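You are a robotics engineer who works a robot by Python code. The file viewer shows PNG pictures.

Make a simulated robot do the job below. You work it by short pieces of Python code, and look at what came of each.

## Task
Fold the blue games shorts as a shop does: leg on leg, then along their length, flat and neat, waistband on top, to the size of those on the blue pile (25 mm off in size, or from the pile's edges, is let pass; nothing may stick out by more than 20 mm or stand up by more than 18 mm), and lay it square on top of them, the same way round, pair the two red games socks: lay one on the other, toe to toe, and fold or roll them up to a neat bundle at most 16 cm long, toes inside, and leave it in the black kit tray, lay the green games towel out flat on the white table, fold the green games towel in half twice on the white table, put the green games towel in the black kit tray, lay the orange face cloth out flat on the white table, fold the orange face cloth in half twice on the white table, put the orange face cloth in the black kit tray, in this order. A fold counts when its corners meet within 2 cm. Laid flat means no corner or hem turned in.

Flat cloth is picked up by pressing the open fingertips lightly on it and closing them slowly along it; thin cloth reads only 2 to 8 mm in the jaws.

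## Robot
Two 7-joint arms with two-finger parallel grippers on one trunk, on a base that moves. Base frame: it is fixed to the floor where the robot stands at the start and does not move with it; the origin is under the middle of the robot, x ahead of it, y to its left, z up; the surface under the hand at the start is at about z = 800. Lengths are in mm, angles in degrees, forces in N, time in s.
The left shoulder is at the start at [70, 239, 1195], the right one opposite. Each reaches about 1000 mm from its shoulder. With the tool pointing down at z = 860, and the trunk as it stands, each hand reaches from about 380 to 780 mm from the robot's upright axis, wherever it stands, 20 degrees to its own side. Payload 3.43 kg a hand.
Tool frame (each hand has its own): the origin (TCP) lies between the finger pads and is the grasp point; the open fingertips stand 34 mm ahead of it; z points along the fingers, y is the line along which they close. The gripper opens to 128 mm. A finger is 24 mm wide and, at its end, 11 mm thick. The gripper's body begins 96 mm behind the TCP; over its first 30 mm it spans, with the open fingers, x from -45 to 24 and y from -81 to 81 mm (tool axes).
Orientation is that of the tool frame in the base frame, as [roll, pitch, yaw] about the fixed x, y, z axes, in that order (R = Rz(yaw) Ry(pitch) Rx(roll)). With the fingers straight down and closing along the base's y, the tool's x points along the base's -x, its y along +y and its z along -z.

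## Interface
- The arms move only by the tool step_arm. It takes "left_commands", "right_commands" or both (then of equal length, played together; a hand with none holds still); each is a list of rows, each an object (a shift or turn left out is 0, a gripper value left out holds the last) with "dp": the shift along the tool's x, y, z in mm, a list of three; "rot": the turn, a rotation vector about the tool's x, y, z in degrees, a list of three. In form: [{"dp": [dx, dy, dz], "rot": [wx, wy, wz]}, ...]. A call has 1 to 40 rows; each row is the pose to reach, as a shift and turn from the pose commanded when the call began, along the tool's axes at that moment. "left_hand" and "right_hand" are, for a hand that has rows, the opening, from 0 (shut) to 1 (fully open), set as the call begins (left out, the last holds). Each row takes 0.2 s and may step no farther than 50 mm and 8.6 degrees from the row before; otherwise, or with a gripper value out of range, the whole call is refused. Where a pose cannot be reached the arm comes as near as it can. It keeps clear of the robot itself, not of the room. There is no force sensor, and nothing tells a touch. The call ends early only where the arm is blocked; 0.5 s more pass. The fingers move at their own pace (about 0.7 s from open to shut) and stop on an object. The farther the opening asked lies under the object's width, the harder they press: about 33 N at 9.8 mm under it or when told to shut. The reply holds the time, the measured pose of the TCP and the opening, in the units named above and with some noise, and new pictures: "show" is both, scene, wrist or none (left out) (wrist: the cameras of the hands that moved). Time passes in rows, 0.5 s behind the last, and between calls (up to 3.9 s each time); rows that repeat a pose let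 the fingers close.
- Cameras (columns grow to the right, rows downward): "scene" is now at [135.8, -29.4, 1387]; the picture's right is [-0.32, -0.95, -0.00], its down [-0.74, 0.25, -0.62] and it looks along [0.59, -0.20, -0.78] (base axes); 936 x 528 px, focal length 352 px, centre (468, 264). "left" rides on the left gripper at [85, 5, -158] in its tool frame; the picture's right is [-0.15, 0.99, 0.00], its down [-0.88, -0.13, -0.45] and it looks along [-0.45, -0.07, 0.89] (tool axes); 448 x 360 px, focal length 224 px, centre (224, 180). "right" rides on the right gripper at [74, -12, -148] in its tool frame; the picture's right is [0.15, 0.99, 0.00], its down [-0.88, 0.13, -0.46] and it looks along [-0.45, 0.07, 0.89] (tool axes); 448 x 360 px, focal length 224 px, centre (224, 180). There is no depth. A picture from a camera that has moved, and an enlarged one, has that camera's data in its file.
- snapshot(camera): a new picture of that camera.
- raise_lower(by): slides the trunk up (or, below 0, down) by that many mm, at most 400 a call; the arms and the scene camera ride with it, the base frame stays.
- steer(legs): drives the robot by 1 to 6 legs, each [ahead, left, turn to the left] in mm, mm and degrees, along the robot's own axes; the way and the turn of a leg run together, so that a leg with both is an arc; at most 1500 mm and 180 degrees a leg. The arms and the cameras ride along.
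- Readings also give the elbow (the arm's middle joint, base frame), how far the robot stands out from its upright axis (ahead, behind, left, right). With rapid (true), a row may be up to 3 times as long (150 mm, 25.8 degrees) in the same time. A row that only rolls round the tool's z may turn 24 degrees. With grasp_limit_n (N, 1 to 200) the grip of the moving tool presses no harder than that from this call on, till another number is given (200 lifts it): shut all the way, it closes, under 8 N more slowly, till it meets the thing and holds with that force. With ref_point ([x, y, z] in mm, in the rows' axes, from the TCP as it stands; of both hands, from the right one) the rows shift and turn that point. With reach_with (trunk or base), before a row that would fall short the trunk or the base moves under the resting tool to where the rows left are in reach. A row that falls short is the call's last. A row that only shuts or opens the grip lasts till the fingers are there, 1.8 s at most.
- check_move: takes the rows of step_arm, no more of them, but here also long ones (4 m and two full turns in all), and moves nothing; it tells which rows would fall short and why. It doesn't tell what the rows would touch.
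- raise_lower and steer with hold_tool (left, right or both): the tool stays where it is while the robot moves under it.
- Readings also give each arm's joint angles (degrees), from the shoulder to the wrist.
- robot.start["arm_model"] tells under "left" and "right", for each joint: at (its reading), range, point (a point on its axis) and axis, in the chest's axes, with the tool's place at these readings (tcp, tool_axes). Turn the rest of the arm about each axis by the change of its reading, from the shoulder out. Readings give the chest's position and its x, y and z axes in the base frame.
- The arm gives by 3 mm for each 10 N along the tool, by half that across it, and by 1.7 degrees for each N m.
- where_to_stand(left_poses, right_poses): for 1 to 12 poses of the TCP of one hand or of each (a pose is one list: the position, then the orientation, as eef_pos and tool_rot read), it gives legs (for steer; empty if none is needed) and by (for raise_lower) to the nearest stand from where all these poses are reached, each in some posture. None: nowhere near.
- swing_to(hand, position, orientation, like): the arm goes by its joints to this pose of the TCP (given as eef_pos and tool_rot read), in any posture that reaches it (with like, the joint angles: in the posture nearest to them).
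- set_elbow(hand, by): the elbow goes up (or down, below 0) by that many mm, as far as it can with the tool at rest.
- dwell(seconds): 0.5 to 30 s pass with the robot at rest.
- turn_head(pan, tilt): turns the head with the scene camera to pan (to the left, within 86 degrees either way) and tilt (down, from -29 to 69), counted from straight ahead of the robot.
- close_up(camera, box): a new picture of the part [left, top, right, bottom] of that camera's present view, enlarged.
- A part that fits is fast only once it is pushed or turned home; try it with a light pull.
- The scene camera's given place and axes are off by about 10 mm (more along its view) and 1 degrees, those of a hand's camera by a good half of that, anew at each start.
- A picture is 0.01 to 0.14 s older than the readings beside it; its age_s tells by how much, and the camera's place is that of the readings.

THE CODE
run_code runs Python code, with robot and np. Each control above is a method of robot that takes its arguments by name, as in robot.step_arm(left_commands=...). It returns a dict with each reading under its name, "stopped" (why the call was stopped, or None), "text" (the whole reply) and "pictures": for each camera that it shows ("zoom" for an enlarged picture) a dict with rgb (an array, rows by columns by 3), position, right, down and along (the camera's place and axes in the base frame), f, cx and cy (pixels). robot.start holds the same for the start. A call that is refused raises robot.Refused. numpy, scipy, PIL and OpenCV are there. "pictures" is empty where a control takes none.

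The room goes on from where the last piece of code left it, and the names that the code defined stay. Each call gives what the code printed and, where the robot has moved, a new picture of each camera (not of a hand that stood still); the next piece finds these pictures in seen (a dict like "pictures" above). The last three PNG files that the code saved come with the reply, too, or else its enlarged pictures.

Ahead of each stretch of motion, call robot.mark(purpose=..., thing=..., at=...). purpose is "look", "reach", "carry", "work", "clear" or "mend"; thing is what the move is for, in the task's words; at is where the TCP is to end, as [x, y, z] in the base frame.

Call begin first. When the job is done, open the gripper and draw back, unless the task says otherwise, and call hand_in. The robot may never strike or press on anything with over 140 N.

Request:
begin()

```text
The code runs in /workdir/runs/start0.
time: 0.0
left_eef_pos: [699.5, 65.8, 1111.6]
left_tool_rot: [179.8, -0.1, 180.0]
left_finger_gap: 128.0
left_joint angles: [90.9, 12.6, -64.5, 69.9, 81.4, -114.3, 55.6]
left_elbow: [494.0, 304.0, 1216.0]
right_eef_pos: [401.3, -476.5, 1144.6]
right_tool_rot: [180.0, -0.1, -180.0]
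right_finger_gap: 128.0
right_joint angles: [3.3, 117.3, 7.2, 120.4, 118.7, -84.9, 30.0]
right_elbow: [91.0, -618.0, 1397.0]
trunk travel left (down, up): [-675.0, 265.0]
robot x, y, heading: [-1.6, -1.0, -0.0]
stands out: [760.0, 300.0, 390.0, 710.0]
chest position: [4.3, -1.9, 1194.5]
chest axes: [[1.0, 0.0, -0.0036], [0.0, 1.0, 0.0016], [0.0036, -0.0016, 1.0]]
head pan, tilt: [-18.6, 51.3]
at 0 s; pictures: scene, right, left
```

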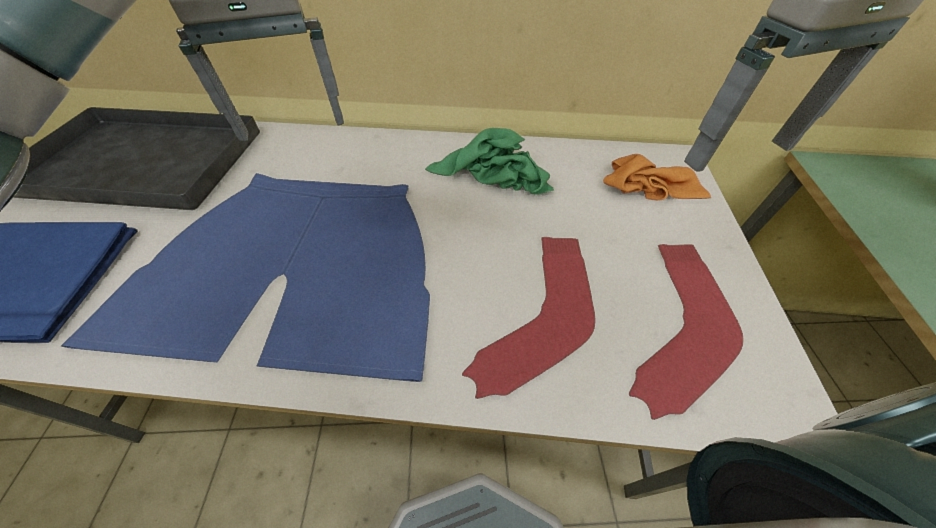

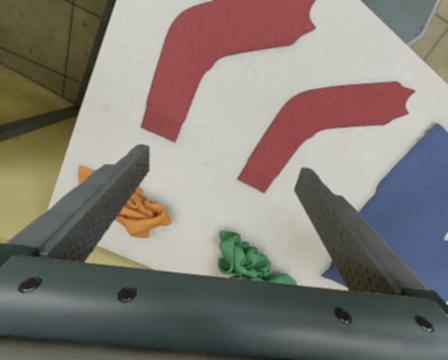

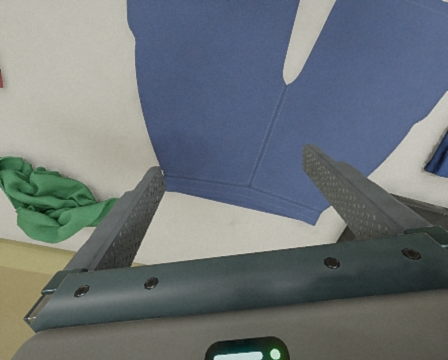

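```python
import json
s=robot.start
for k,v in s.items():
    if k=='pictures':
        for c,p in v.items():
            print(c,{a:(b if a!='rgb' else b.shape) for a,b in p.items()})
    else: print(k,v)
print([a for a in dir(robot) if not a.startswith('_')])
```

```text
stopped None
text time: 0.0
left_eef_pos: [699.5, 65.8, 1111.6]
left_tool_rot: [179.8, -0.1, 180.0]
left_finger_gap: 128.0
left_joint angles: [90.9, 12.6, -64.5, 69.9, 81.4, -114.3, 55.6]
left_elbow: [494.0, 304.0, 1216.0]
right_eef_pos: [401.3, -476.5, 1144.6]
right_tool_rot: [180.0, -0.1, -180.0]
right_finger_gap: 128.0
right_joint angles: [3.3, 117.3, 7.2, 120.4, 118.7, -84.9, 30.0]
right_elbow: [91.0, -618.0, 1397.0]
trunk travel left (down, up): [-675.0, 265.0]
robot x, y, heading: [-1.6, -1.0, -0.0]
stands out: [760.0, 300.0, 390.0, 710.0]
chest position: [4.3, -1.9, 1194.5]
chest axes: [[1.0, 0.0, -0.0036], [0.0, 1.0, 0.0016], [0.0036, -0.0016, 1.0]]
head pan, tilt: [-18.6, 51.3]
time 0.0
left_eef_pos [699.5, 65.8, 1111.6]
left_tool_rot [179.8, -0.1, 180.0]
left_finger_gap 128.0
left_joint angles [90.9, 12.6, -64.5, 69.9, 81.4, -114.3, 55.6]
left_elbow [494.0, 304.0, 1216.0]
right_eef_pos [401.3, -476.5, 1144.6]
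right_tool_rot [180.0, -0.1, -180.0]
right_finger_gap 128.0
right_joint angles [3.3, 117.3, 7.2, 120.4, 118.7, -84.9, 30.0]
right_elbow [91.0, -618.0, 1397.0]
trunk travel left (down, up) [-675.0, 265.0]
robot x, y, heading [-1.6, -1.0, -0.0]
stands out [760.0, 300.0, 390.0, 710.0]
chest position [4.3, -1.9, 1194.5]
chest axes [[1.0, 0.0, -0.0036], [0.0, 1.0, 0.0016], [0.0036, -0.0016, 1.0]]
head pan, tilt [-18.6, 51.3]
scene {'position': array([ 135.8,  -29.4, 1387. ]), 'right': array([-3.193e-01, -9.477e-01, -4.000e-04]), 'down': array([-0.7417,  0.2501, -0.6223]), 'along': array([ 0.5898, -0.1984, -0.7828]), 'f': 352.5, 'cx': 468.0, 'cy': 264.0, 'age_s': 0.077, 'rgb': (528, 936, 3)}
right {'position': array([ 326.5, -488.2, 1292.3]), 'right': array([-0.1489,  0.9889,  0.0017]), 'down': array([0.8804, 0.1317, 0.4556]), 'along': array([ 0.4503,  0.0693, -0.8902]), 'f': 223.7, 'cx': 224.0, 'cy': 180.0, 'age_s': 0.096, 'rgb': (360, 448, 3)}
left {'position': array([ 614.5,   70.7, 1270. ]), 'right': array([0.1443, 0.9895, 0.0026]), 'down': array([ 0.8822, -0.1298,  0.4525]), 'along': array([ 0.4481, -0.063 , -0.8918]), 'f': 223.7, 'cx': 224.0, 'cy': 180.0, 'age_s': 0.101, 'rgb': (360, 448, 3)}
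arm_model {'left': {'at': [90.95, 12.57, -64.53, 69.88, 81.38, -114.34, 55.62], 'range': [[-66.0, 170.0], [-23.0, 147.0], [-147.0, 147.0], [2.0, 144.0], [-164.0, 164.0], [-115.0, 115.0], [-172.0, 172.0]], 'point': [[65.7, 165.2, 0.3], [65.7, 241.4, 0.2], [191.1, 269.4, 2.7], [489.8, 305.9, 22.7], [572.8, 241.5, 63.1], [690.0, 69.4, 158.2], [690.3, 69.4, 103.2]], 'axis': [[0.0, -1.0, 0.0016], [-0.0202, 0.0016, 0.9998], [-0.9758, -0.2177, -0.0193], [0.1118, -0.4211, -0.9001], [-0.512, 0.7519, -0.4154], [-0.8253, -0.5647, -0.0048], [-0.006, 0.0002, 1.0]], 'slides': [False, False, False, False, False, False, False], 'tcp': [691.4, 69.4, -77.8], 'tool_axes': [[-1.0, 0.0, -0.006], [0.0, 1.0, -0.0002], [0.006, -0.0002, -1.0]]}, 'right': {'at': [3.27, 117.34, 7.19, 120.37, 118.69, -84.93, 30.02], 'range': [[-66.0, 170.0], [-23.0, 147.0], [-147.0, 147.0], [2.0, 144.0], [-164.0, 164.0], [-115.0, 115.0], [-172.0, 172.0]], 'point': [[65.7, -161.4, 0.9], [65.7, -237.5, 1.0], [62.1, -351.6, 60.1], [85.8, -615.8, 203.6], [194.2, -586.2, 210.2], [391.7, -472.1, 190.8], [392.0, -472.2, 135.8]], 'axis': [[0.0, -1.0, 0.0016], [-0.9982, -0.0001, -0.0607], [-0.0279, -0.8875, 0.4599], [-0.1785, 0.4571, 0.8713], [0.8627, 0.4986, -0.0849], [0.5008, -0.8655, 0.0056], [0.0059, -0.0031, -1.0]], 'slides': [False, False, False, False, False, False, False], 'tcp': [393.0, -472.8, -45.2], 'tool_axes': [[-1.0, -0.0007, -0.0059], [-0.0006, 1.0, -0.0031], [0.0059, -0.0031, -1.0]]}}
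['Refused', 'start']
at 0 s; pictures: none, as the robot has not moved
```

```python
import numpy as np, cv2
from PIL import Image, ImageDraw
from scipy.spatial.transform import Rotation as Rot
np.set_printoptions(precision=1,suppress=True,linewidth=160)
ZT=800.
def ray(p,u,v):
    return np.array(p['along'])+np.array(p['right'])*(u-p['cx'])/p['f']+np.array(p['down'])*(v-p['cy'])/p['f']
def px2w(p,u,v,z=None):
    z=ZT if z is None else z
    d=ray(p,u,v); o=np.array(p['position']); return o+d*(z-o[2])/d[2]
def w2px(p,P):
    d=np.asarray(P,float)-np.array(p['position'])
    a=d@np.array(p['along'])
    return np.stack([p['cx']+p['f']*(d@np.array(p['right']))/a, p['cy']+p['f']*(d@np.array(p['down']))/a],-1)
def ortho(p,x0,x1,y0,y1,s=1.0,z=None,grid=50,name=None):
    # image: up = +x, left=+y ; s px per mm
    z=ZT if z is None else z
    xs=x1-(np.arange(int((x1-x0)*s))+.5)/s; ys=y1-(np.arange(int((y1-y0)*s))+.5)/s
    X,Y=np.meshgrid(xs,ys,indexing='ij')
    P=np.stack([X,Y,np.full_like(X,z)],-1)
    uv=w2px(p,P).astype(np.float32)
    a=(P-np.array(p['position']))@np.array(p['along'])
    uv[a<=0]=-100
    im=cv2.remap(np.ascontiguousarray(p['rgb']),uv[...,0],uv[...,1],cv2.INTER_CUBIC)
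    if grid:
        I=Image.fromarray(im).convert('RGBA'); ov=Image.new('RGBA',I.size,(0,0,0,0)); d=ImageDraw.Draw(ov)
        for x in np.arange(np.ceil(x0/grid)*grid,x1,grid):
            r=(x1-x)*s; d.line([(0,r),(I.size[0],r)],fill=(255,255,0,70)); d.text((2,r-11),str(int(x)),fill=(255,0,255,255))
        for y in np.arange(np.ceil(y0/grid)*grid,y1,grid):
            c=(y1-y)*s; d.line([(c,0),(c,I.size[1])],fill=(255,255,0,70)); d.text((c+2,2),str(int(y)),fill=(255,0,255,255))
        im=np.array(Image.alpha_composite(I,ov).convert('RGB'))
    if name: Image.fromarray(im).save(name)
    return im
P0=robot.start['pictures']
ortho(P0['scene'],200,1100,-900,900,s=0.8,name='o.png')
ortho(P0['left'],200,1100,-400,700,s=0.8,name='ol.png')
ortho(P0['right'],200,1100,-900,200,s=0.8,name='or.png')
```

```text
at 0 s; pictures: o.png, ol.png, or.png
```

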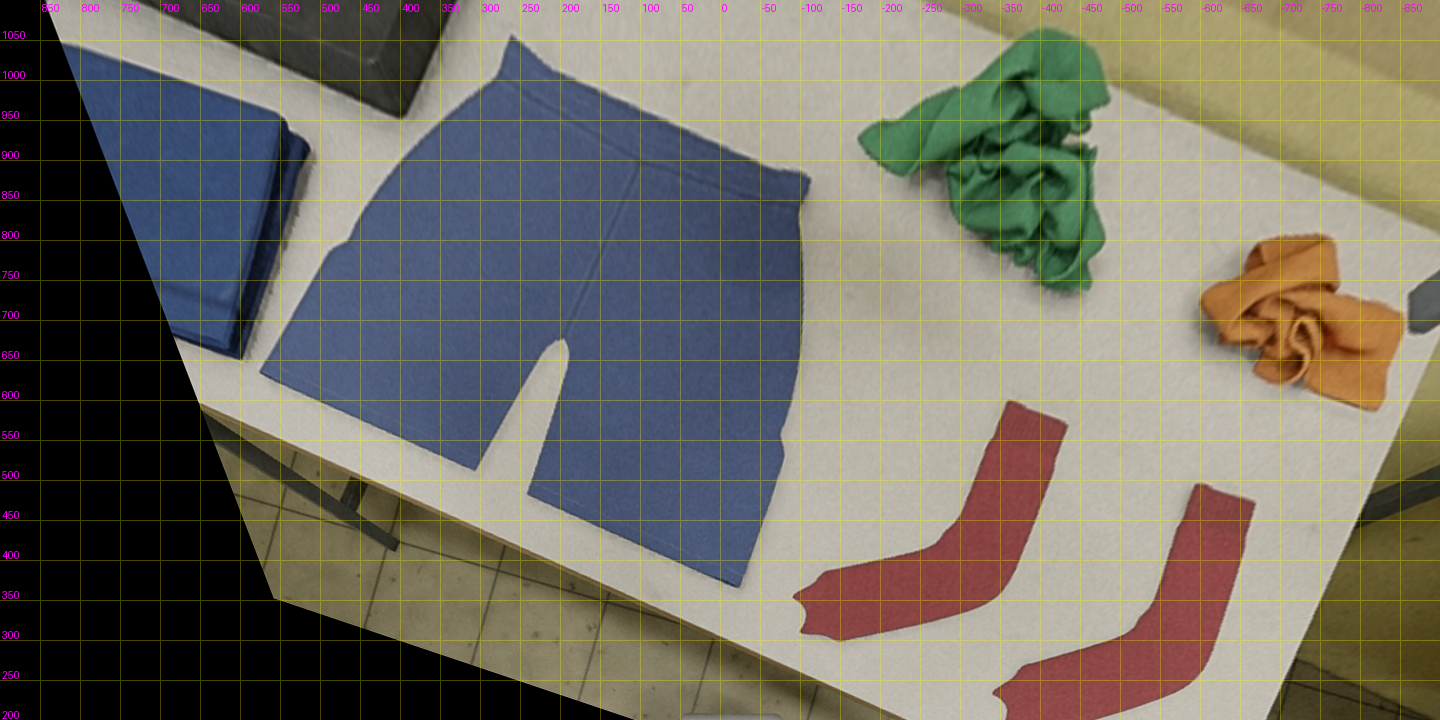

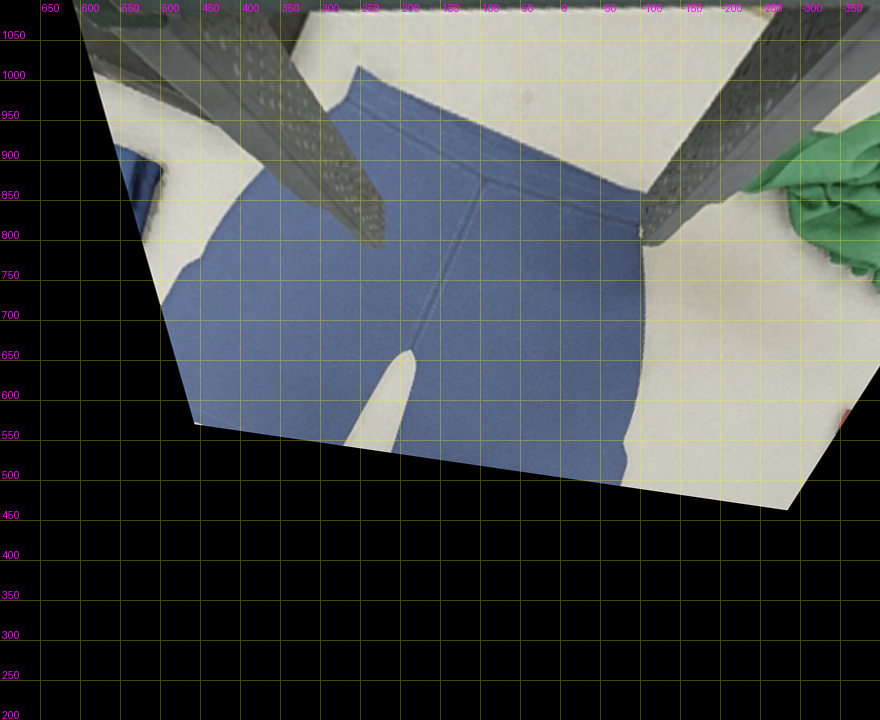

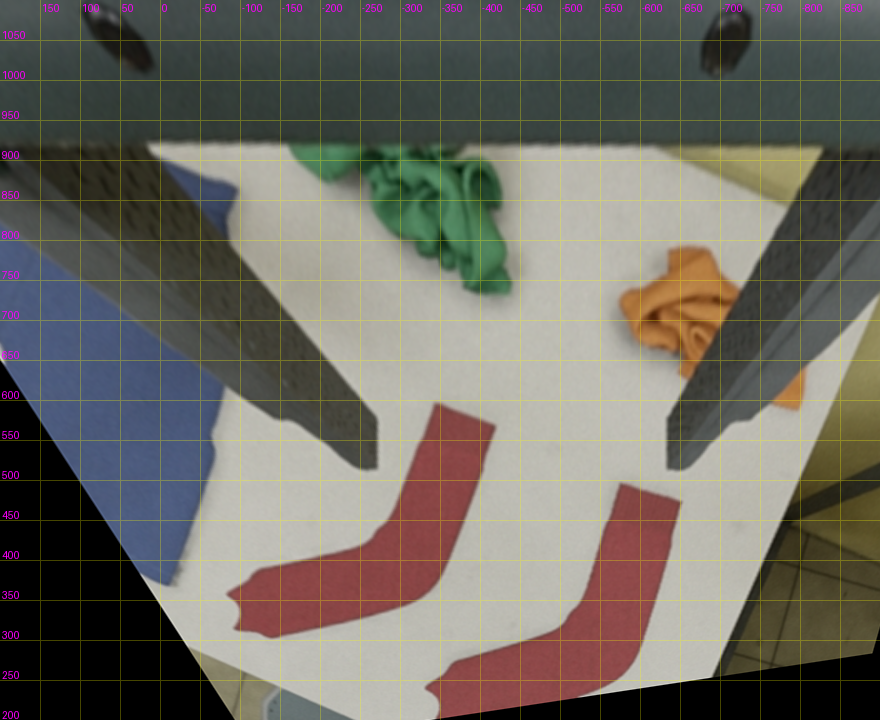

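```python
robot.mark(purpose="look",thing="blue pile and black kit tray",at=[699.5,65.8,1111.6])
r=robot.turn_head(pan=28,tilt=45)
print(r['text'])
S1=r['pictures']['scene']
ortho(S1,300,1500,-200,1300,s=0.8,name='o.png')
```

```text
time: 1.5
left_eef_pos: [699.4, 66.0, 1111.7]
left_tool_rot: [179.8, -0.1, 180.0]
left_finger_gap: 128.0
left_joint angles: [91.0, 12.5, -64.6, 69.8, 81.4, -114.4, 55.6]
left_elbow: [494.0, 304.0, 1216.0]
right_eef_pos: [401.1, -476.0, 1144.3]
right_tool_rot: [179.9, -0.1, -180.0]
right_finger_gap: 128.0
right_joint angles: [3.2, 117.3, 7.2, 120.4, 118.8, -84.9, 30.1]
right_elbow: [91.0, -618.0, 1397.0]
trunk travel left (down, up): [-675.0, 265.0]
robot x, y, heading: [-1.6, -1.0, -0.0]
stands out: [760.0, 300.0, 390.0, 710.0]
chest position: [4.3, -1.9, 1194.5]
chest axes: [[1.0, 0.0, -0.0036], [0.0, 1.0, 0.0016], [0.0036, -0.0016, 1.0]]
head pan, tilt: [27.9, 44.9]
at 2 s; pictures: scene, o.png
```

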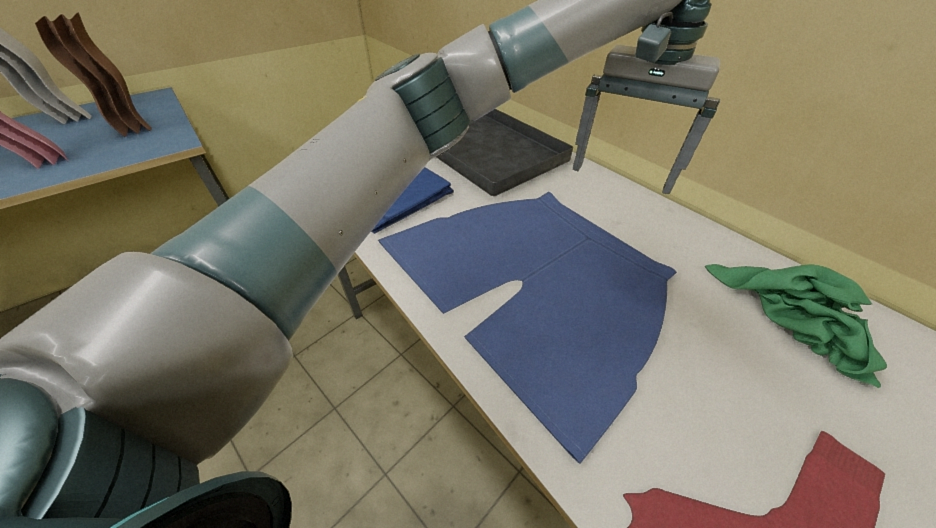

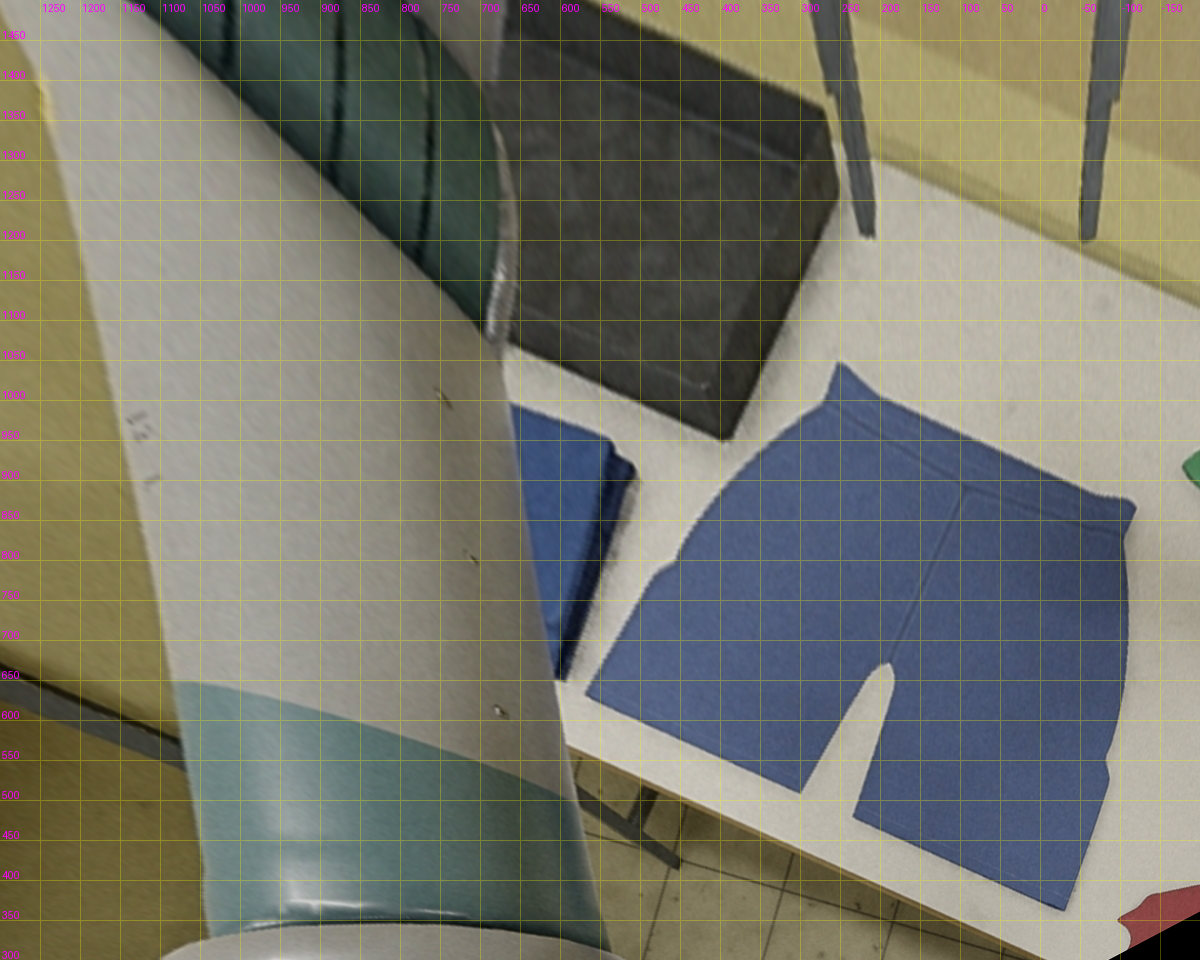

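```python
im=Image.fromarray(P0['scene']['rgb']).crop((0,190,200,370)).resize((1200,1080),Image.BICUBIC)
a=np.array(im).astype(float); a=np.clip(a*1.6,0,255).astype(np.uint8); Image.fromarray(a).save('c.png')
p=P0['scene']
for n,(u,v,z) in dict(fl=(0,380,800),fr=(690,451,800),rr=(836,412,800),rb=(697,147,800),bl=(260,123,800),footR=(626,492,10),footL=(143,438,10),base=(482,475,250),base0=(482,475,150)).items():
    print(n,px2w(p,u,v,z))
```

```text
fl [593.5 649.8 800. ]
fr [ 133.3 -378.8  800. ]
rr [ 104.9 -637.9  800. ]
rb [ 775.8 -942.8  800. ]
bl [1318.2  257.4  800. ]
footR [  97.4 -565.4   10. ]
footL [790.5 980.1  10. ]
base [ 266.8 -114.4  250. ]
base0 [ 278.4 -121.8  150. ]
at 2 s; pictures: c.png
```

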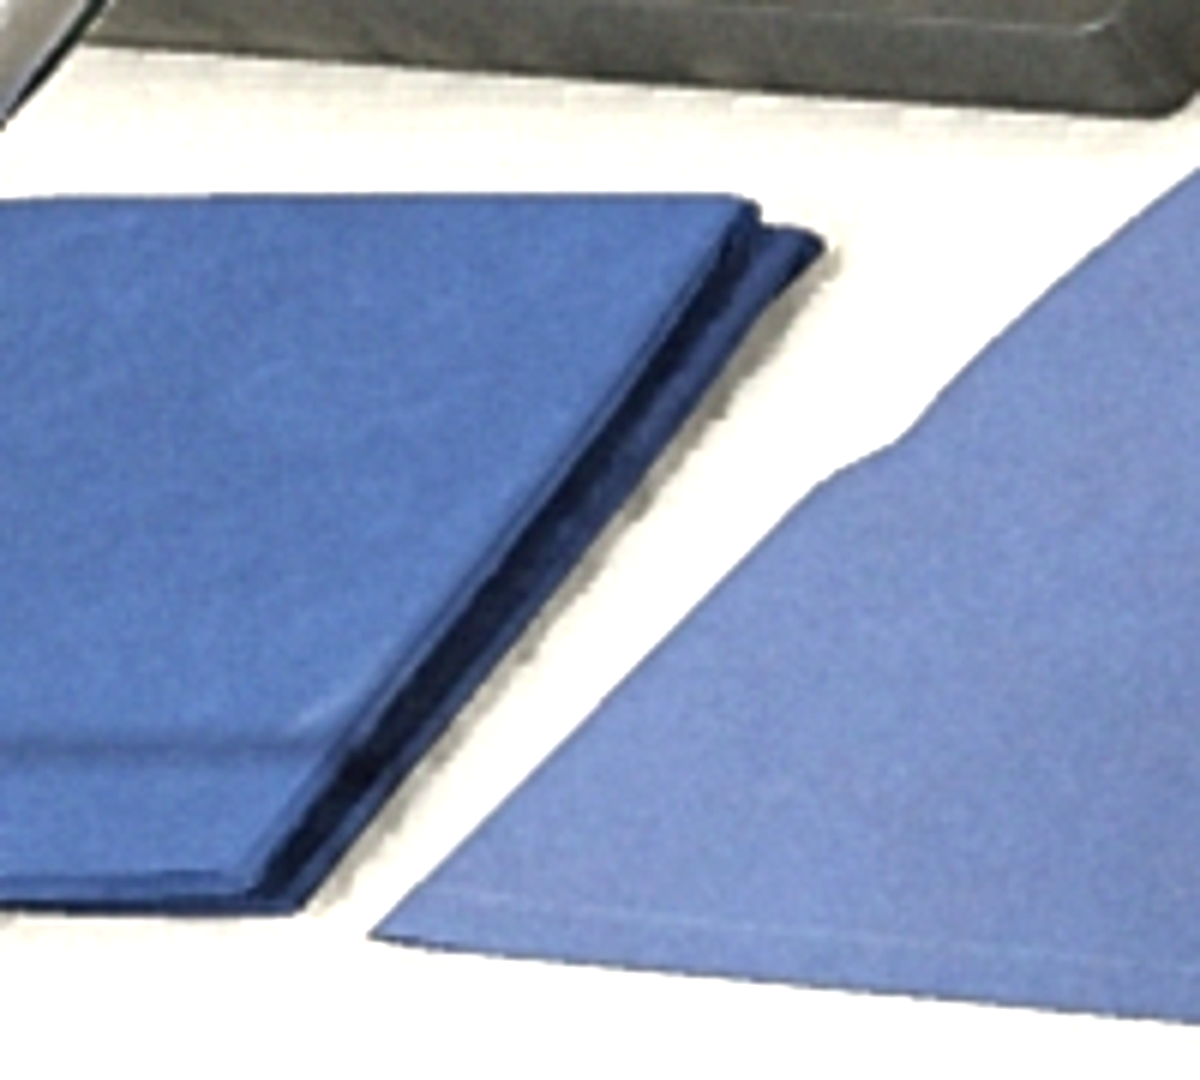

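```python
from scipy.optimize import least_squares
AM=robot.start['arm_model']
def rodr(ax,th):
    x,y,z=ax; c,s=np.cos(th),np.sin(th); C=1-c
    return np.array([[c+x*x*C,x*y*C-z*s,x*z*C+y*s],[y*x*C+z*s,c+y*y*C,y*z*C-x*s],[z*x*C-y*s,z*y*C+x*s,c+z*z*C]])
ARM={}
for h in('left','right'):
    m=AM[h]; ax=np.array(m['axis']); ax/=np.linalg.norm(ax,axis=1)[:,None]
    ARM[h]=dict(at=np.array(m['at']),ax=ax,pt=np.array(m['point']),tcp=np.array(m['tcp']),R=Rot.from_matrix(np.array(m['tool_axes']).T).as_matrix(),lo=np.array(m['range'])[:,0],hi=np.array(m['range'])[:,1])
def fk(h,q,full=False):
    m=ARM[h]; R=np.eye(3); t=np.zeros(3); pts=[]; axs=[]
    for i in range(7):
        pts.append(R@m['pt'][i]+t); axs.append(R@m['ax'][i])
        Ri=rodr(m['ax'][i],np.radians(q[i]-m['at'][i])); ti=m['pt'][i]-Ri@m['pt'][i]
        t=R@ti+t; R=R@Ri
    p=R@m['tcp']+t; Rt=R@m['R']
    return (p,Rt,np.array(pts),np.array(axs)) if full else (p,Rt)
def ik(h,p,R,q0,it=60,marg=3):
    m=ARM[h]; q=np.array(q0,float)
    for k in range(it):
        pp,RR,pts,axs=fk(h,q,True)
        e=np.r_[p-pp,200*Rot.from_matrix(R@RR.T).as_rotvec()]
        if np.linalg.norm(e)<0.5: break
        J=np.r_[np.cross(axs,pp-pts).T,200*axs.T]
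        free=np.ones(7,bool)
        for _ in range(3):
            Jf=J*free
            dq=Jf.T@np.linalg.solve(Jf@Jf.T+400*np.eye(6),e)
            bad=((q<=m['lo']+marg+1e-6)&(dq<0))|((q>=m['hi']-marg-1e-6)&(dq>0))
            if not (bad&free).any(): break
            free&=~bad
        dq=np.degrees(dq); n=np.abs(dq).max()
        if n>15: dq*=15/n
        q=np.clip(q+dq,m['lo']+marg,m['hi']-marg)
    return q,np.linalg.norm(e)
print(fk('left',robot.start['left_joint angles'],True))
def Rdown(yaw=0,pitch=0,roll=0):
    # fingers down; yaw about z (0: closing along y, camera toward -x); pitch>0: fingers point forward; roll>0: fingers point to the left (in the yawed frame)
    return Rot.from_euler('z',yaw,degrees=True).as_matrix()@Rot.from_euler('x',roll,degrees=True).as_matrix()@Rot.from_euler('y',-pitch,degrees=True).as_matrix()@np.diag([-1.,1,-1])
print(Rdown(0,20,0)[:,2],Rdown(0,0,20)[:,2])
# reach map, tool down, TCP z=834 with the chest at 1195
for cz in (1195,1295,1100):
  print('chest',cz)
  for y in (500,400,300,200,100,0,-100,-200,-300):
    row=''
    for x in range(150,901,50):
        best=1e9
        for q0 in (robot.start['left_joint angles'],robot.start['right_joint angles'],[20,60,-40,110,60,-70,0]):
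            q0=np.array(q0)
            q,e=ik('left',np.array([x,y,834-cz]),Rdown(),q0); best=min(best,e)
            if best<1:break
        row+=' O' if best<1 else ' .'
    print(f'{y:5d}',row)
```

```text
(array([691.4,  69.4, -78.2]), array([[-1.,  0.,  0.],
       [ 0.,  1., -0.],
       [-0., -0., -1.]]), array([[ 65.7, 165.2,   0.3],
       [ 65.7, 241.4,   0.2],
       [191.1, 269.5,   2.6],
       [489.8, 306.1,  22.3],
       [572.8, 241.8,  62.7],
       [690.1,  69.7, 157.8],
       [690.4,  69.7, 102.8]]), array([[ 0. , -1. ,  0. ],
       [-0. ,  0. ,  1. ],
       [-1. , -0.2, -0. ],
       [ 0.1, -0.4, -0.9],
       [-0.5,  0.8, -0.4],
       [-0.8, -0.6, -0. ],
       [-0. ,  0. ,  1. ]]))
[ 0.3  0.  -0.9] [ 0.   0.3 -0.9]
chest 1195
  500  . . O O O O O O O O O O O . . .
  400  . . . . O O O O O O O O O O . .
  300  . . . . . O O O O O O O O O . .
  200  . . . . . O O O O O O O O O . .
  100  . . . . O O O O O O O O O O . .
    0  . . O O O O O O O O O O O . . .
 -100  O O O O O O O O O O O O . . . .
 -200  . O O O O O O O O O O . . . . .
 -300  . . . . . . . . . . . . . . . .
chest 1295
  500  O O O O O O O O O O O O O . . .
  400  . . O O O O O O O O O O O . . .
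  300  . . . O O O O O O O O O O . . .
  200  . . . O O O O O O O O O O O . .
  100  . . . O O O O O O O O O O . . .
    0  O O O O O O O O O O O O O . . .
 -100  O O O O O O O O O O O O . . . .
 -200  O O O O O O O O O O . . . . . .
 -300  . . . . . . . . . . . . . . . .
chest 1100
  500  . . . O O O O O O O O O O . . .
  400  . . . . . O O O O O O O O O . .
  300  . . . . . O O O O O O O O O . .
  200  . . . . . O O O O O O O O O . .
  100  . . . . . O O O O O O O O O . .
    0  . . . O O O O O O O O O O . . .
 -100  . O O O O O O O O O O O O . . .
 -200  . . O O O O O O O O O . . . . .
 -300  . . . . . . . . . . . . . . . .
at 2 s; pictures: none, as the robot has not moved
```

```python
TH=np.radians(-24.1)
RT=Rot.from_euler('z',TH).as_matrix()   # table axes (a ahead, b left) in the base frame
def T2W(p): return RT@np.array(p,float)
def W2T(p): return RT.T@np.array(p,float)
def segd(p1,q1,p2,q2):
    t=np.linspace(0,1,9)[:,None]; A=p1+(q1-p1)*t; B=p2+(q2-p2)*t
    return np.linalg.norm(A[:,None]-B[None],axis=2).min()
def caps(h,q):
    p,R,pts,axs=fk(h,q,True)
    L=lambda v:p+R@np.array(v,float)
    return [(pts[1],pts[3],70),(pts[3],pts[5],52),(pts[5],L([0,0,-120]),50),(L([-10,-55,-110]),L([-10,55,-110]),40),(L([0,0,-96]),L([0,0,25]),25),(L([40,0,-170]),L([85,0,-165]),28)]
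def clear2(ql,qr):
    A=caps('left',ql);B=caps('right',qr)
    d=min(segd(a[0],a[1],b[0],b[1])-a[2]-b[2] for a in A for b in B)
    tr=(np.array([0,0,-600.]),np.array([30,0,250.]),140)
    d2=min(segd(a[0],a[1],tr[0],tr[1])-a[2]-tr[2] for a in A[1:]+B[1:])
    return d,d2
SEEDS=[[20,60,-40,110,60,-70,0],[3,117,7,120,118,-85,30],[90,40,-70,70,80,-90,50],[60,80,-60,100,90,-70,30]]
def track(h,poses,base,cz,seeds=SEEDS):
    # poses in table frame; base=(a,b,phi)
    Rb=Rot.from_euler('z',base[2],degrees=True).as_matrix(); o=np.array([base[0],base[1],cz])
    best=None
    for s in seeds:
        q=np.array(s,float); qs=[]; em=0
        for i,(p,R) in enumerate(poses):
            q,e=ik(h,Rb.T@(p-o),Rb.T@R,q,it=60 if i==0 else 25); qs.append(q); em=max(em,e)
            if em>40: break
        if best is None or em<best[0]: best=(em,qs)
        if em<1: break
    return best
def arcp(a,b0,b1,H,n=9,z=836,yaw=0,r0=0,r1=0,pitch=0):
    out=[]
    for t in np.linspace(0,1,n):
        out.append((np.array([a,b0+(b1-b0)*t,z+H*np.sin(np.pi*t)]),Rdown(yaw,pitch,r0+(r1-r0)*t)))
    return out
import itertools,time
t0=time.time(); res=[]
far=arcp(820,265,655,120); near=arcp(355,135,780,180)
for phi,a,b,cz in itertools.product((-35,-20,0,20,35),(-40,20,70),(300,460,620),(1200,1290)):
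    for fh,nh in (('left','right'),('right','left')):
        if (phi>0 and fh=='left') or (phi<0 and fh=='right'): continue
        e1,q1=track(fh,far,(a,b,phi),cz,SEEDS[2:3])
        if e1>2: continue
        e2,q2=track(nh,near,(a,b,phi),cz,SEEDS[:2])
        if e2>2: continue
        c=np.array([clear2(*( (x,y) if fh=='left' else (y,x))) for x,y in zip(q1,q2)]).min(0)
        res.append((phi,a,b,cz,fh,c)); print(res[-1])
print(time.time()-t0)
```

```text
2.500767230987549
at 2 s; pictures: none, as the robot has not moved
```

```python
for phi,fh,nh in ((0,'left','right'),(25,'right','left'),(45,'right','left')):
  for a in (-40,20,70,120):
    for b in (200,300,400,500):
      s=f'{phi} {a} {b}: '
      for cz in (1150,1250):
        e1,q1=track(fh,far,(a,b,phi),cz,SEEDS[1:3]); e2,q2=track(nh,near,(a,b,phi),cz,SEEDS[:2])
        s+=f' | {e1:5.0f} {e2:5.0f}'
      print(s)
```

```text
0 -40 200:  |    41    56 |    47    59
0 -40 300:  |    54    42 |    65    43
0 -40 400:  |    80    72 |   105    56
0 -40 500:  |   169     4 |   178     2
0 20 200:  |     1    65 |    12    61
0 20 300:  |    14    45 |    28    50
0 20 400:  |    60    76 |    72    46
0 20 500:  |   147    36 |   156    34
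0 70 200:  |     0    70 |     0    71
0 70 300:  |     0    55 |     0    61
0 70 400:  |    13    61 |    23    52
0 70 500:  |    55    41 |    64    52
0 120 200:  |     0    49 |     0    89
0 120 300:  |     0    84 |     0    52
0 120 400:  |     0    92 |     0    59
0 120 500:  |    33    67 |    42    81
25 -40 200:  |    45     0 |    47     0
25 -40 300:  |    43    60 |    48    55
25 -40 400:  |    41   127 |    59   142
25 -40 500:  |    10   242 |    23   227
25 20 200:  |    51     0 |    55     0
25 20 300:  |    43    56 |    65    33
25 20 400:  |     9   119 |    23   118
25 20 500:  |     0   218 |     0   217
25 70 200:  |    50     0 |    58     1
25 70 300:  |    27    61 |    39    26
25 70 400:  |     0   124 |     0    99
25 70 500:  |     0   201 |     0   195
25 120 200:  |    59    22 |    71    33
25 120 300:  |     1    56 |    15    33
25 120 400:  |     0   118 |     0    82
25 120 500:  |     0   191 |     0   178
45 -40 200:  |    48    78 |    56    63
45 -40 300:  |    27   148 |    40   134
45 -40 400:  |     0   218 |     0   215
45 -40 500:  |     0   282 |     0   244
45 20 200:  |    42    60 |    53    33
45 20 300:  |     0   125 |     5    92
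45 20 400:  |     0   184 |     0   171
45 20 500:  |     0   237 |     0   235
45 70 200:  |    26    51 |    29    20
45 70 300:  |     0   108 |     0    73
45 70 400:  |     0   149 |     0   128
45 70 500:  |     0   199 |     0   167
45 120 200:  |     0    47 |     5    14
45 120 300:  |     0    98 |     0    56
45 120 400:  |     0   120 |     0    91
45 120 500:  |     0   167 |     0   139
at 2 s; pictures: none, as the robot has not moved
```

```python
def best_ik(h,p,R,base,cz,seeds=SEEDS):
    return track(h,[(np.array(p,float),R)],base,cz,seeds)
for phi in (24,35,45):
  for a in (20,50,80):
    for cz in (1195,1260):
      s=f'{phi} {a} {cz} start:'
      for b in range(-100,301,50):
        e1,q1=best_ik('right',[825,270,836],Rdown(0,0),(a,b,phi),cz,SEEDS[2:3]); e2,q2=best_ik('left',[365,145,836],Rdown(),(a,b,phi),cz,SEEDS[:2])
        s+= f' {b}:{min(clear2(q2[0],q1[0])):.0f}' if max(e1,e2)<1.5 else ''
      s+=' || end:'
      for b in range(200,801,50):
        e1,q1=best_ik('right',[825,650,845],Rdown(0,0,-25),(a,b,phi),cz,SEEDS[2:3]); e2,q2=best_ik('left',[365,770,845],Rdown(0,0,-25),(a,b,phi),cz,SEEDS[:2])
        s+= f' {b}:{min(clear2(q2[0],q1[0])):.0f}' if max(e1,e2)<1.5 else ''
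      print(s)
```

```text
24 20 1195 start: 100:56 150:49 200:29 250:8 || end: 550:182 600:172 650:140 700:113 750:93 800:82
24 20 1260 start: 100:55 150:61 200:53 250:37 || end: 600:175 650:143 700:116 750:96 800:85
24 50 1195 start: 50:67 100:53 150:49 200:42 250:16 || end: 550:190 600:151 650:117 700:87 750:65 800:52
24 50 1260 start: 50:70 100:56 150:53 200:61 250:49 || end: 550:192 600:154 650:120 700:90 750:68 800:55
24 80 1195 start: 0:65 50:39 100:23 150:20 200:29 250:23 || end: 500:207 550:172 600:132 650:95 700:63 750:38 800:23
24 80 1260 start: 50:43 100:27 150:23 200:32 250:52 || end: 500:207 550:175 600:135 650:98 700:65 750:40 800:26
35 20 1195 start: 0:91 50:93 100:76 150:53 || end: 500:246 550:208 600:172 650:140 700:113 750:94 800:83
35 20 1260 start: 50:99 100:87 150:76 200:59 || end: 500:242 550:211 600:175 650:143 700:116 750:97 800:85
35 50 1195 start: -50:108 0:90 50:67 100:53 150:51 || end: 450:262 500:229 550:188 600:151 650:116 700:87 750:66 800:53
35 50 1260 start: 0:94 50:71 100:57 150:54 200:62 || end: 450:232 500:229 550:191 600:154 650:119 700:90 750:68 800:56
35 80 1195 start: -50:97 0:65 50:39 100:24 150:21 || end: 400:277 450:241 500:206 550:171 600:131 650:94 700:62 750:38 800:24
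35 80 1260 start: -50:101 0:69 50:43 100:28 150:24 200:34 || end: 450:242 500:207 550:174 600:134 650:97 700:65 750:41 800:26
45 20 1195 start: -50:121 0:114 50:95 100:69 || end: 400:234 450:284 500:246 550:207 600:172 650:140 700:114 750:95 800:84
45 20 1260 start: -50:115 0:120 50:100 100:88 150:75 || end: 450:277 500:249 550:210 600:175 650:143 700:117 750:93 800:69
45 50 1195 start: -100:145 -50:119 0:90 50:68 100:55 || end: 400:298 450:262 500:228 550:188 600:150 650:116 700:88 750:67 800:55
45 50 1260 start: -100:113 -50:123 0:94 50:72 100:58 150:56 || end: 400:291 450:263 500:229 550:191 600:153 650:119 700:90 750:69 800:57
45 80 1195 start: -100:134 -50:97 0:65 50:40 100:25 || end: 350:301 400:279 450:241 500:206 550:170 600:130 650:94 700:63 750:39 800:25
45 80 1260 start: -100:138 -50:101 0:69 50:44 100:29 150:26 || end: 400:280 450:242 500:207 550:173 600:133 650:97 700:65 750:41 800:27
at 2 s; pictures: none, as the robot has not moved
```

```python
from scipy.spatial.transform import Slerp
from scipy.interpolate import CubicSpline, PchipInterpolator
LOG=[]; last={'r':r}; cmd={}
def meas(r,h): return np.array(r[h+'_eef_pos'],float),Rot.from_euler('xyz',r[h+'_tool_rot'],degrees=True).as_matrix()
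def sync(hs=('left','right')):
    for h in hs: cmd[h]=meas(last['r'],h)
def keep(r,tag=''):
    if 'left_eef_pos' in r: last['r']=r
    for c,p in r.get('pictures',{}).items(): LOG.append(dict(cam=c,p=p,r={k:v for k,v in last['r'].items() if k not in('pictures','text')},tag=tag))
    return r
def baseT():
    x,y,hd=last['r']['robot x, y, heading']; t=W2T([x,y,0]); return (t[0],t[1],hd-np.degrees(TH))
def status():
    r=last['r']
    for h in('left','right'):
        p,R=meas(r,h); e=W2T(p-cmd[h][0]) if h in cmd else 0
        print(h,'T',W2T(p),'err',e,'rot err %.1f'%np.degrees(Rot.from_matrix(R@cmd[h][1].T).magnitude()),'gap',r[h+'_finger_gap'],'q',np.round(r[h+'_joint angles']),'elbow',W2T(r[h+'_elbow']))
    print('t',r['time'],'base',np.array(baseT()),'chest z',r['chest position'][2],'stopped',r.get('stopped'))
def cT(h): return W2T(cmd[h][0]),RT.T@cmd[h][1]
def mark(purpose,thing,at): robot.mark(purpose=purpose,thing=thing,at=[float(round(v,1)) for v in T2W(at)])
def dense(h,wps,m=200,lin=False,start=None):
    # waypoints (p,R) in the table frame, each may have a third entry: its phase 0..1
    p0,R0=cT(h) if start is None else start
    P=[p0]+[np.array(w[0],float) for w in wps]; Rs=[R0]
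    for w in wps: Rs.append(Rs[-1] if w[1] is None else w[1])
    Rs=Rot.from_matrix(Rs); P=np.array(P)
    if all(len(w)>2 for w in wps): s=np.r_[0,[w[2] for w in wps]]
    else:
        d=np.maximum(np.linalg.norm(np.diff(P,axis=0),axis=1),5.5*np.degrees((Rs[1:]*Rs[:-1].inv()).magnitude()))+1e-3
        s=np.r_[0,np.cumsum(d)]
    s=s/s[-1]
    f=(lambda t:np.stack([np.interp(t,s,P[:,i]) for i in range(3)],-1)) if (lin or len(P)==2) else PchipInterpolator(s,P)
    sl=Slerp(s,Rs)
    return lambda t:(f(np.clip(t,0,1)),sl(np.clip(t,0,1)).as_matrix())
def plan(left=None,right=None,v=40,w=7.5,n=None,lin=False,ease=True,nmin=2):
    F={h:dense(h,wp,lin=lin) for h,wp in(('left',left),('right',right)) if wp}
    def samp(n):
        t=np.arange(n+1)/n
        if ease and n>3:
            e=min(0.3,2.0/n); vm=1/(1-e)
            t=np.where(t<e,vm*t*t/(2*e),np.where(t>1-e,1-vm*(1-t)**2/(2*e),vm*(t-e/2)))
        return {h:f(t) for h,f in F.items()}
    for k in ([n] if n else range(nmin,200)):
        S=samp(k); ok=True
        for h,(P,R) in S.items():
            r_=Rot.from_matrix(R)
            if np.linalg.norm(np.diff(P,axis=0),axis=1).max()>v or np.degrees((r_[1:]*r_[:-1].inv()).magnitude()).max()>w: ok=False
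        if ok: break
    return {h:[(P[i],R[i]) for i in range(1,len(P))] for h,(P,R) in S.items()}
def torows(h,poses):
    p0,R0=cT(h)
    return [dict(dp=[float(x) for x in R0.T@(p-p0)],rot=[float(x) for x in np.degrees(Rot.from_matrix(R0.T@R).as_rotvec())]) for p,R in poses]
def check(pl):
    r=robot.check_move(**{h+'_commands':torows(h,ps) for h,ps in pl.items()}); print(r['text']); return r
def run(pl,lg=None,rg=None,show='none',hold=0,tag='',quiet=False,**kw):
    pl={h:list(ps)+[ps[-1]]*hold for h,ps in pl.items()}
    n=len(next(iter(pl.values()))); k=int(np.ceil(n/40)); m=int(np.ceil(n/k))
    for i in range(0,n,m):
        a={h+'_commands':torows(h,ps[i:i+m]) for h,ps in pl.items()}
        if lg is not None: a['left_hand']=float(np.clip(lg/128,0,1))
        if rg is not None: a['right_hand']=float(np.clip(rg/128,0,1))
        if show!='none' and i+m>=n: a['show']=show
        r=keep(robot.step_arm(**a,**kw),tag)
        for h,ps in pl.items():
            p,R=ps[min(i+m,n)-1]; cmd[h]=(T2W(p),RT@R)
        if r['stopped']: print('STOPPED',r['text']); break
    extra=[l for l in r['text'].split('\n') if l.split(':')[0] not in r]
    if extra: print(extra)
    if not quiet: status()
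    return r
def go(left=None,right=None,lg=None,rg=None,show='none',hold=0,tag='',quiet=False,v=40,w=7.5,n=None,lin=False,ease=True,nmin=2,**kw):
    return run(plan(left,right,v,w,n,lin,ease,nmin),lg,rg,show,hold,tag,quiet,**kw)
def drive(a,b,phi=None,**kw):
    x,y,hd=last['r']['robot x, y, heading']; Rb=Rot.from_euler('z',hd,degrees=True).as_matrix()
    d=Rb.T@(T2W([a,b,0])-np.array([x,y,0])); turn=0 if phi is None else phi+np.degrees(TH)-hd
    if abs(turn)>1e-3:
        th=np.radians(turn); M=np.array([[np.sin(th),-(1-np.cos(th))],[1-np.cos(th),np.sin(th)]])/th
        d[:2]=np.linalg.solve(M,d[:2])
    r=keep(robot.steer(legs=[[float(d[0]),float(d[1]),float(turn)]],**kw),'drive'); sync()
    extra=[l for l in r['text'].split('\n') if l.split(':')[0] not in r]
    if extra: print(extra)
    status(); return r
def snap(c,tag=''):
    r=robot.snapshot(camera=c); keep(r,tag); return r['pictures'][c]
def sim(pl,base=None,cz=None):
    base=baseT() if base is None else base; cz=last['r']['chest position'][2] if cz is None else cz
    Q={}
    for h in('left','right'):
        q0=last['r'][h+'_joint angles']
        if h in pl:
            e,qs=track(h,pl[h],base,cz,[q0]); Q[h]=qs; print(h,'ik err %.1f'%e,'q end',np.round(qs[-1]))
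        else: Q[h]=[q0]*200
    print('clear',np.array([clear2(x,y) for x,y in zip(Q['left'],Q['right'])]).min(0))
for c,p in P0.items(): LOG.append(dict(cam=c,p=p,r={k:v for k,v in robot.start.items() if k not in('pictures','text','arm_model')},tag='start'))
keep(r,'pan28'); sync()
mark('reach','blue games shorts',[365,145,900])
r=drive(30,130)
```

```text
left T [ 643.3  477.9 1112. ] err [0. 0. 0.] rot err 0.0 gap 128.0 q [  91.   12.  -64.   70.   81. -114.   56.] elbow [ 359.4  612.1 1216. ]
right T [ 592.8 -138.6 1144.5] err [0. 0. 0.] rot err 0.0 gap 128.0 q [  3. 117.   7. 120. 119. -85.  30.] elbow [ 368.  -394.1 1397. ]
t 3.6 base [ 30.  134.7  23.9] chest z 1194.5 stopped None
at 4 s; pictures: scene, right, left
```

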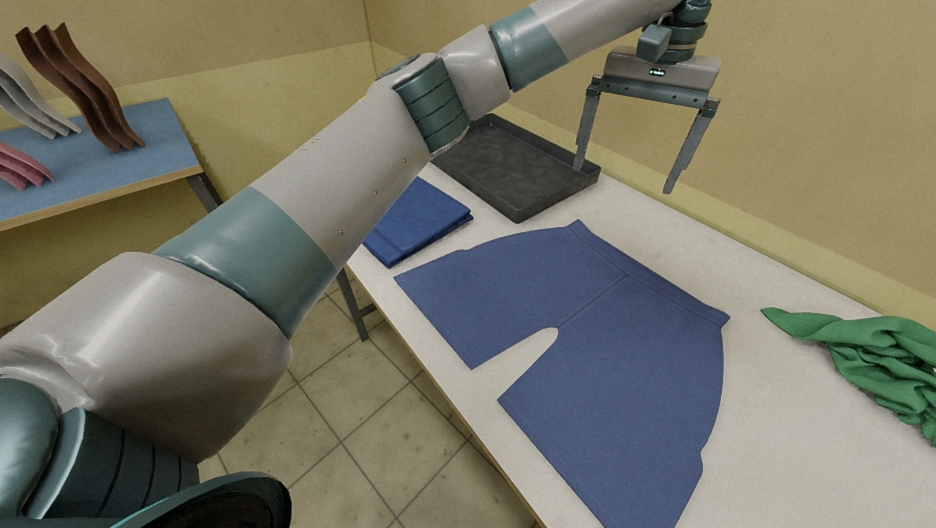

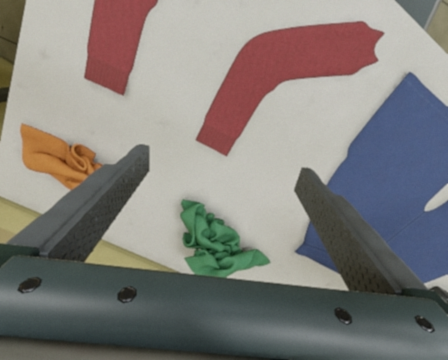

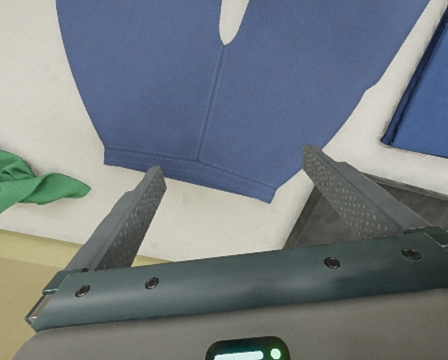

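```python
pl=plan(left=[([365,148,930],Rdown())],right=[([818,275,930],Rdown())],v=45)
print(len(pl['left'])); sim(pl); check(pl)
pl2=plan(left=[([365,148,930],Rdown()),([365,148,832],Rdown())],right=[([818,275,930],Rdown()),([822,275,832],Rdown())],v=45)
sim(pl2); check(pl2);
```

```text
14
left ik err 0.1 q end [  72.   -7.  -82.  121.   80. -107.  101.]
right ik err 54.5 q end [-63. 144.  47.  91. 112. -54.  62.]
clear [142.6 116.8]
right hand would fall short: row 11, 12, 13, 14 (row 11: joint 1, 2 at its end (1 is at the shoulder); short by 45.0 mm and 2.0 degrees; another posture of the arm reaches the last pose; with reach_with the robot looks for a place from which the rows are in reach)
left ik err 0.5 q end [ 69.  -4. -95. 118.  70. -96.  98.]
right ik err 47.0 q end [-63. 144.  57.  87. 112. -66.  57.]
clear [137.2 104.4]
right hand would fall short: row 12, 13, 14, 15, 16, 17, 18, 19, 20, 21, 22, 23, 24 (row 12: joint 1, 2 at its end (1 is at the shoulder); short by 18.0 mm and 1.0 degrees; another posture of the arm reaches the last pose; with reach_with the robot looks for a place from which the rows are in reach)
at 4 s; pictures: scene
```

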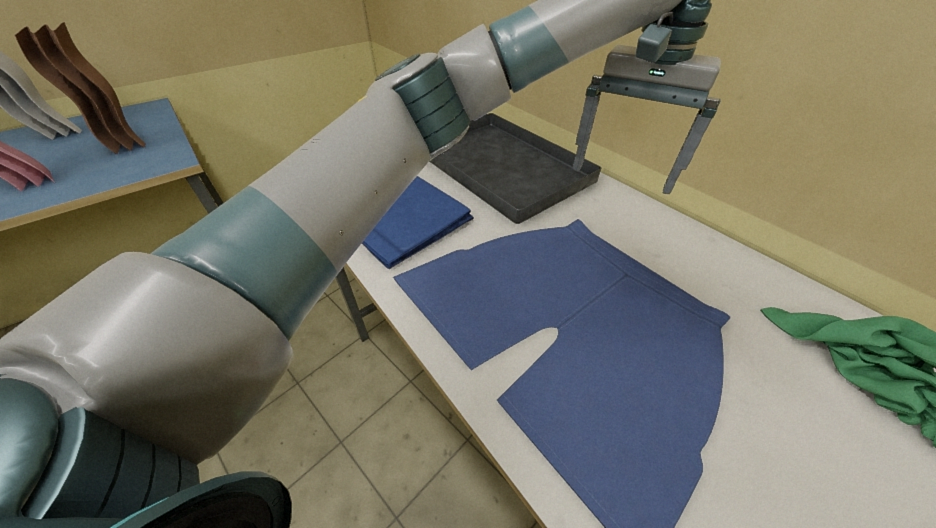

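```python
def postures(h,p,R,base=None,cz=None,n=60,seed=0):
    base=baseT() if base is None else base; cz=last['r']['chest position'][2] if cz is None else cz
    rng=np.random.default_rng(seed); m=ARM[h]; out=[]
    Rb=Rot.from_euler('z',base[2],degrees=True).as_matrix(); o=np.array([base[0],base[1],cz])
    for k in range(n):
        q,e=ik(h,Rb.T@(np.array(p,float)-o),Rb.T@R,rng.uniform(m['lo'],m['hi']),it=80)
        if e<1: out.append((min((q-m['lo']).min(),(m['hi']-q).min()),q,fk(h,q,True)[2][3]))
    out.sort(key=lambda x:-x[0]); return out
for mg,q,el in postures('right',[818,275,930],Rdown()): print(round(mg),np.round(q),np.round(el), np.round(np.abs(q-last['r']['right_joint angles']).max()))
```

```text
33 [  92.   19. -102.   54.   99.  -82.   57.] [ 481. -348.   12.] 109.0
28 [  98.   17. -119.   54.  113.  -75.   55.] [ 481. -335.   48.] 126.0
28 [  88.   20.  -92.   54.  -90.   87. -122.] [ 480. -351.  -11.] 209.0
27 [  99.   17. -120.   54.  114.  -74.   55.] [ 481. -334.   52.] 128.0
26 [ 87.  20. -88.  54.  87. -89.  58.] [ 479. -351.  -20.] 98.0
20 [  82.   19.  -76.   54. -103.   95. -123.] [ 478. -348.  -48.] 222.0
19 [ 81.  19. -74.  54.  75. -96.  57.] [ 478. -347.  -54.] 98.0
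16 [ 102.   14. -131.   54.  124.  -69.   52.] [ 481. -320.   73.] 138.0
15 [ 103.   14. -132.   54.  -54.   69. -128.] [ 481. -317.   76.] 173.0
13 [ 104.   13. -134.   54.  127.  -68.   51.] [ 481. -314.   80.] 141.0
10 [ 104.   13. -137.   54.  -50.   67. -130.] [ 481. -309.   84.] 169.0
10 [ 104.   13. -137.   54.  -50.   67. -130.] [ 481. -309.   84.] 168.0
9 [  73.   15.  -51.   53. -125.  106. -128.] [ 474. -321. -102.] 244.0
8 [  72.   14.  -49.   54. -127.  107. -129.] [ 474. -318. -106.] 246.0
8 [ 105.   12. -139.   54.  132.  -66.   49.] [ 481. -306.   88.] 146.0
6 [  71.   13.  -44.   54.   48. -109.   50.] [ 473. -310. -115.] 105.0
6 [  70.   13.  -43.   53.   47. -109.   49.] [ 473. -309. -116.] 105.0
4 [ 106.  -19.  143.   54. -134.  -65.    6.] [ 469. -119.   90.] 253.0
4 [ 106.  -19.  142.   54. -133.  -66.    6.] [ 469. -117.   89.] 252.0
4 [ 106.  -19.  143.   54. -134.  -65.    7.] [ 469. -120.   91.] 253.0
4 [ 106.  -19.  141.   54. -133.  -66.    6.] [ 468. -116.   89.] 252.0
4 [  68.  -18.   34.   54.  -41. -111.    8.] [ 460. -125. -127.] 160.0
at 4 s; pictures: none, as the robot has not moved
```

```python
def swing(h,p,R,like=None):
    kw={} if like is None else dict(like=[float(x) for x in like])
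    r=keep(robot.swing_to(hand=h,position=[float(x) for x in T2W(p)],orientation=[float(x) for x in Rot.from_matrix(RT@R).as_euler('xyz',degrees=True)],**kw))
    cmd[h]=(T2W(p),RT@R)
    extra=[l for l in r['text'].split('\n') if l.split(':')[0] not in r]
    if extra: print(extra)
    status(); return r
mark('reach','blue games shorts',[365,148,930])
r=go(left=[([365,148,930],Rdown())],lg=64,v=45,show='both',tag='hov1')
mark('reach','blue games shorts',[815,275,950])
r=swing('right',[815,275,950],Rdown(),[92,19,-100,54,97,-83,57])
for c in('scene','left','right'): snap(c,'hov2')
```

```text
left T [363.8 148.6 930.9] err [-1.2  0.6  0.9] rot err 0.4 gap 63.7 q [ 86.  -6. -92. 123.  86. -91. 105.] elbow [ 414.3  484.4 1166. ]
right T [ 592.8 -138.1 1144.7] err [0.1 0.6 0.2] rot err 0.0 gap 128.0 q [  3. 118.   8. 120. 119. -85.  30.] elbow [ 368.5 -392.8 1398. ]
t 7.4 base [ 29.9 134.7  23.9] chest z 1194.6 stopped None
left T [363.8 148.6 931. ] err [-1.2  0.6  1. ] rot err 0.4 gap 63.7 q [ 86.  -6. -92. 123.  86. -91. 105.] elbow [ 414.2  482.2 1166. ]
right T [814.8 275.2 949.6] err [-0.2  0.2 -0.4] rot err 0.2 gap 128.0 q [ 92.  22. -96.  59.  94. -86.  62.] elbow [ 619.7   -6.5 1207. ]
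t 13.4 base [ 29.9 134.7  23.9] chest z 1195.3 stopped None
at 13 s; pictures: scene, right, left
```

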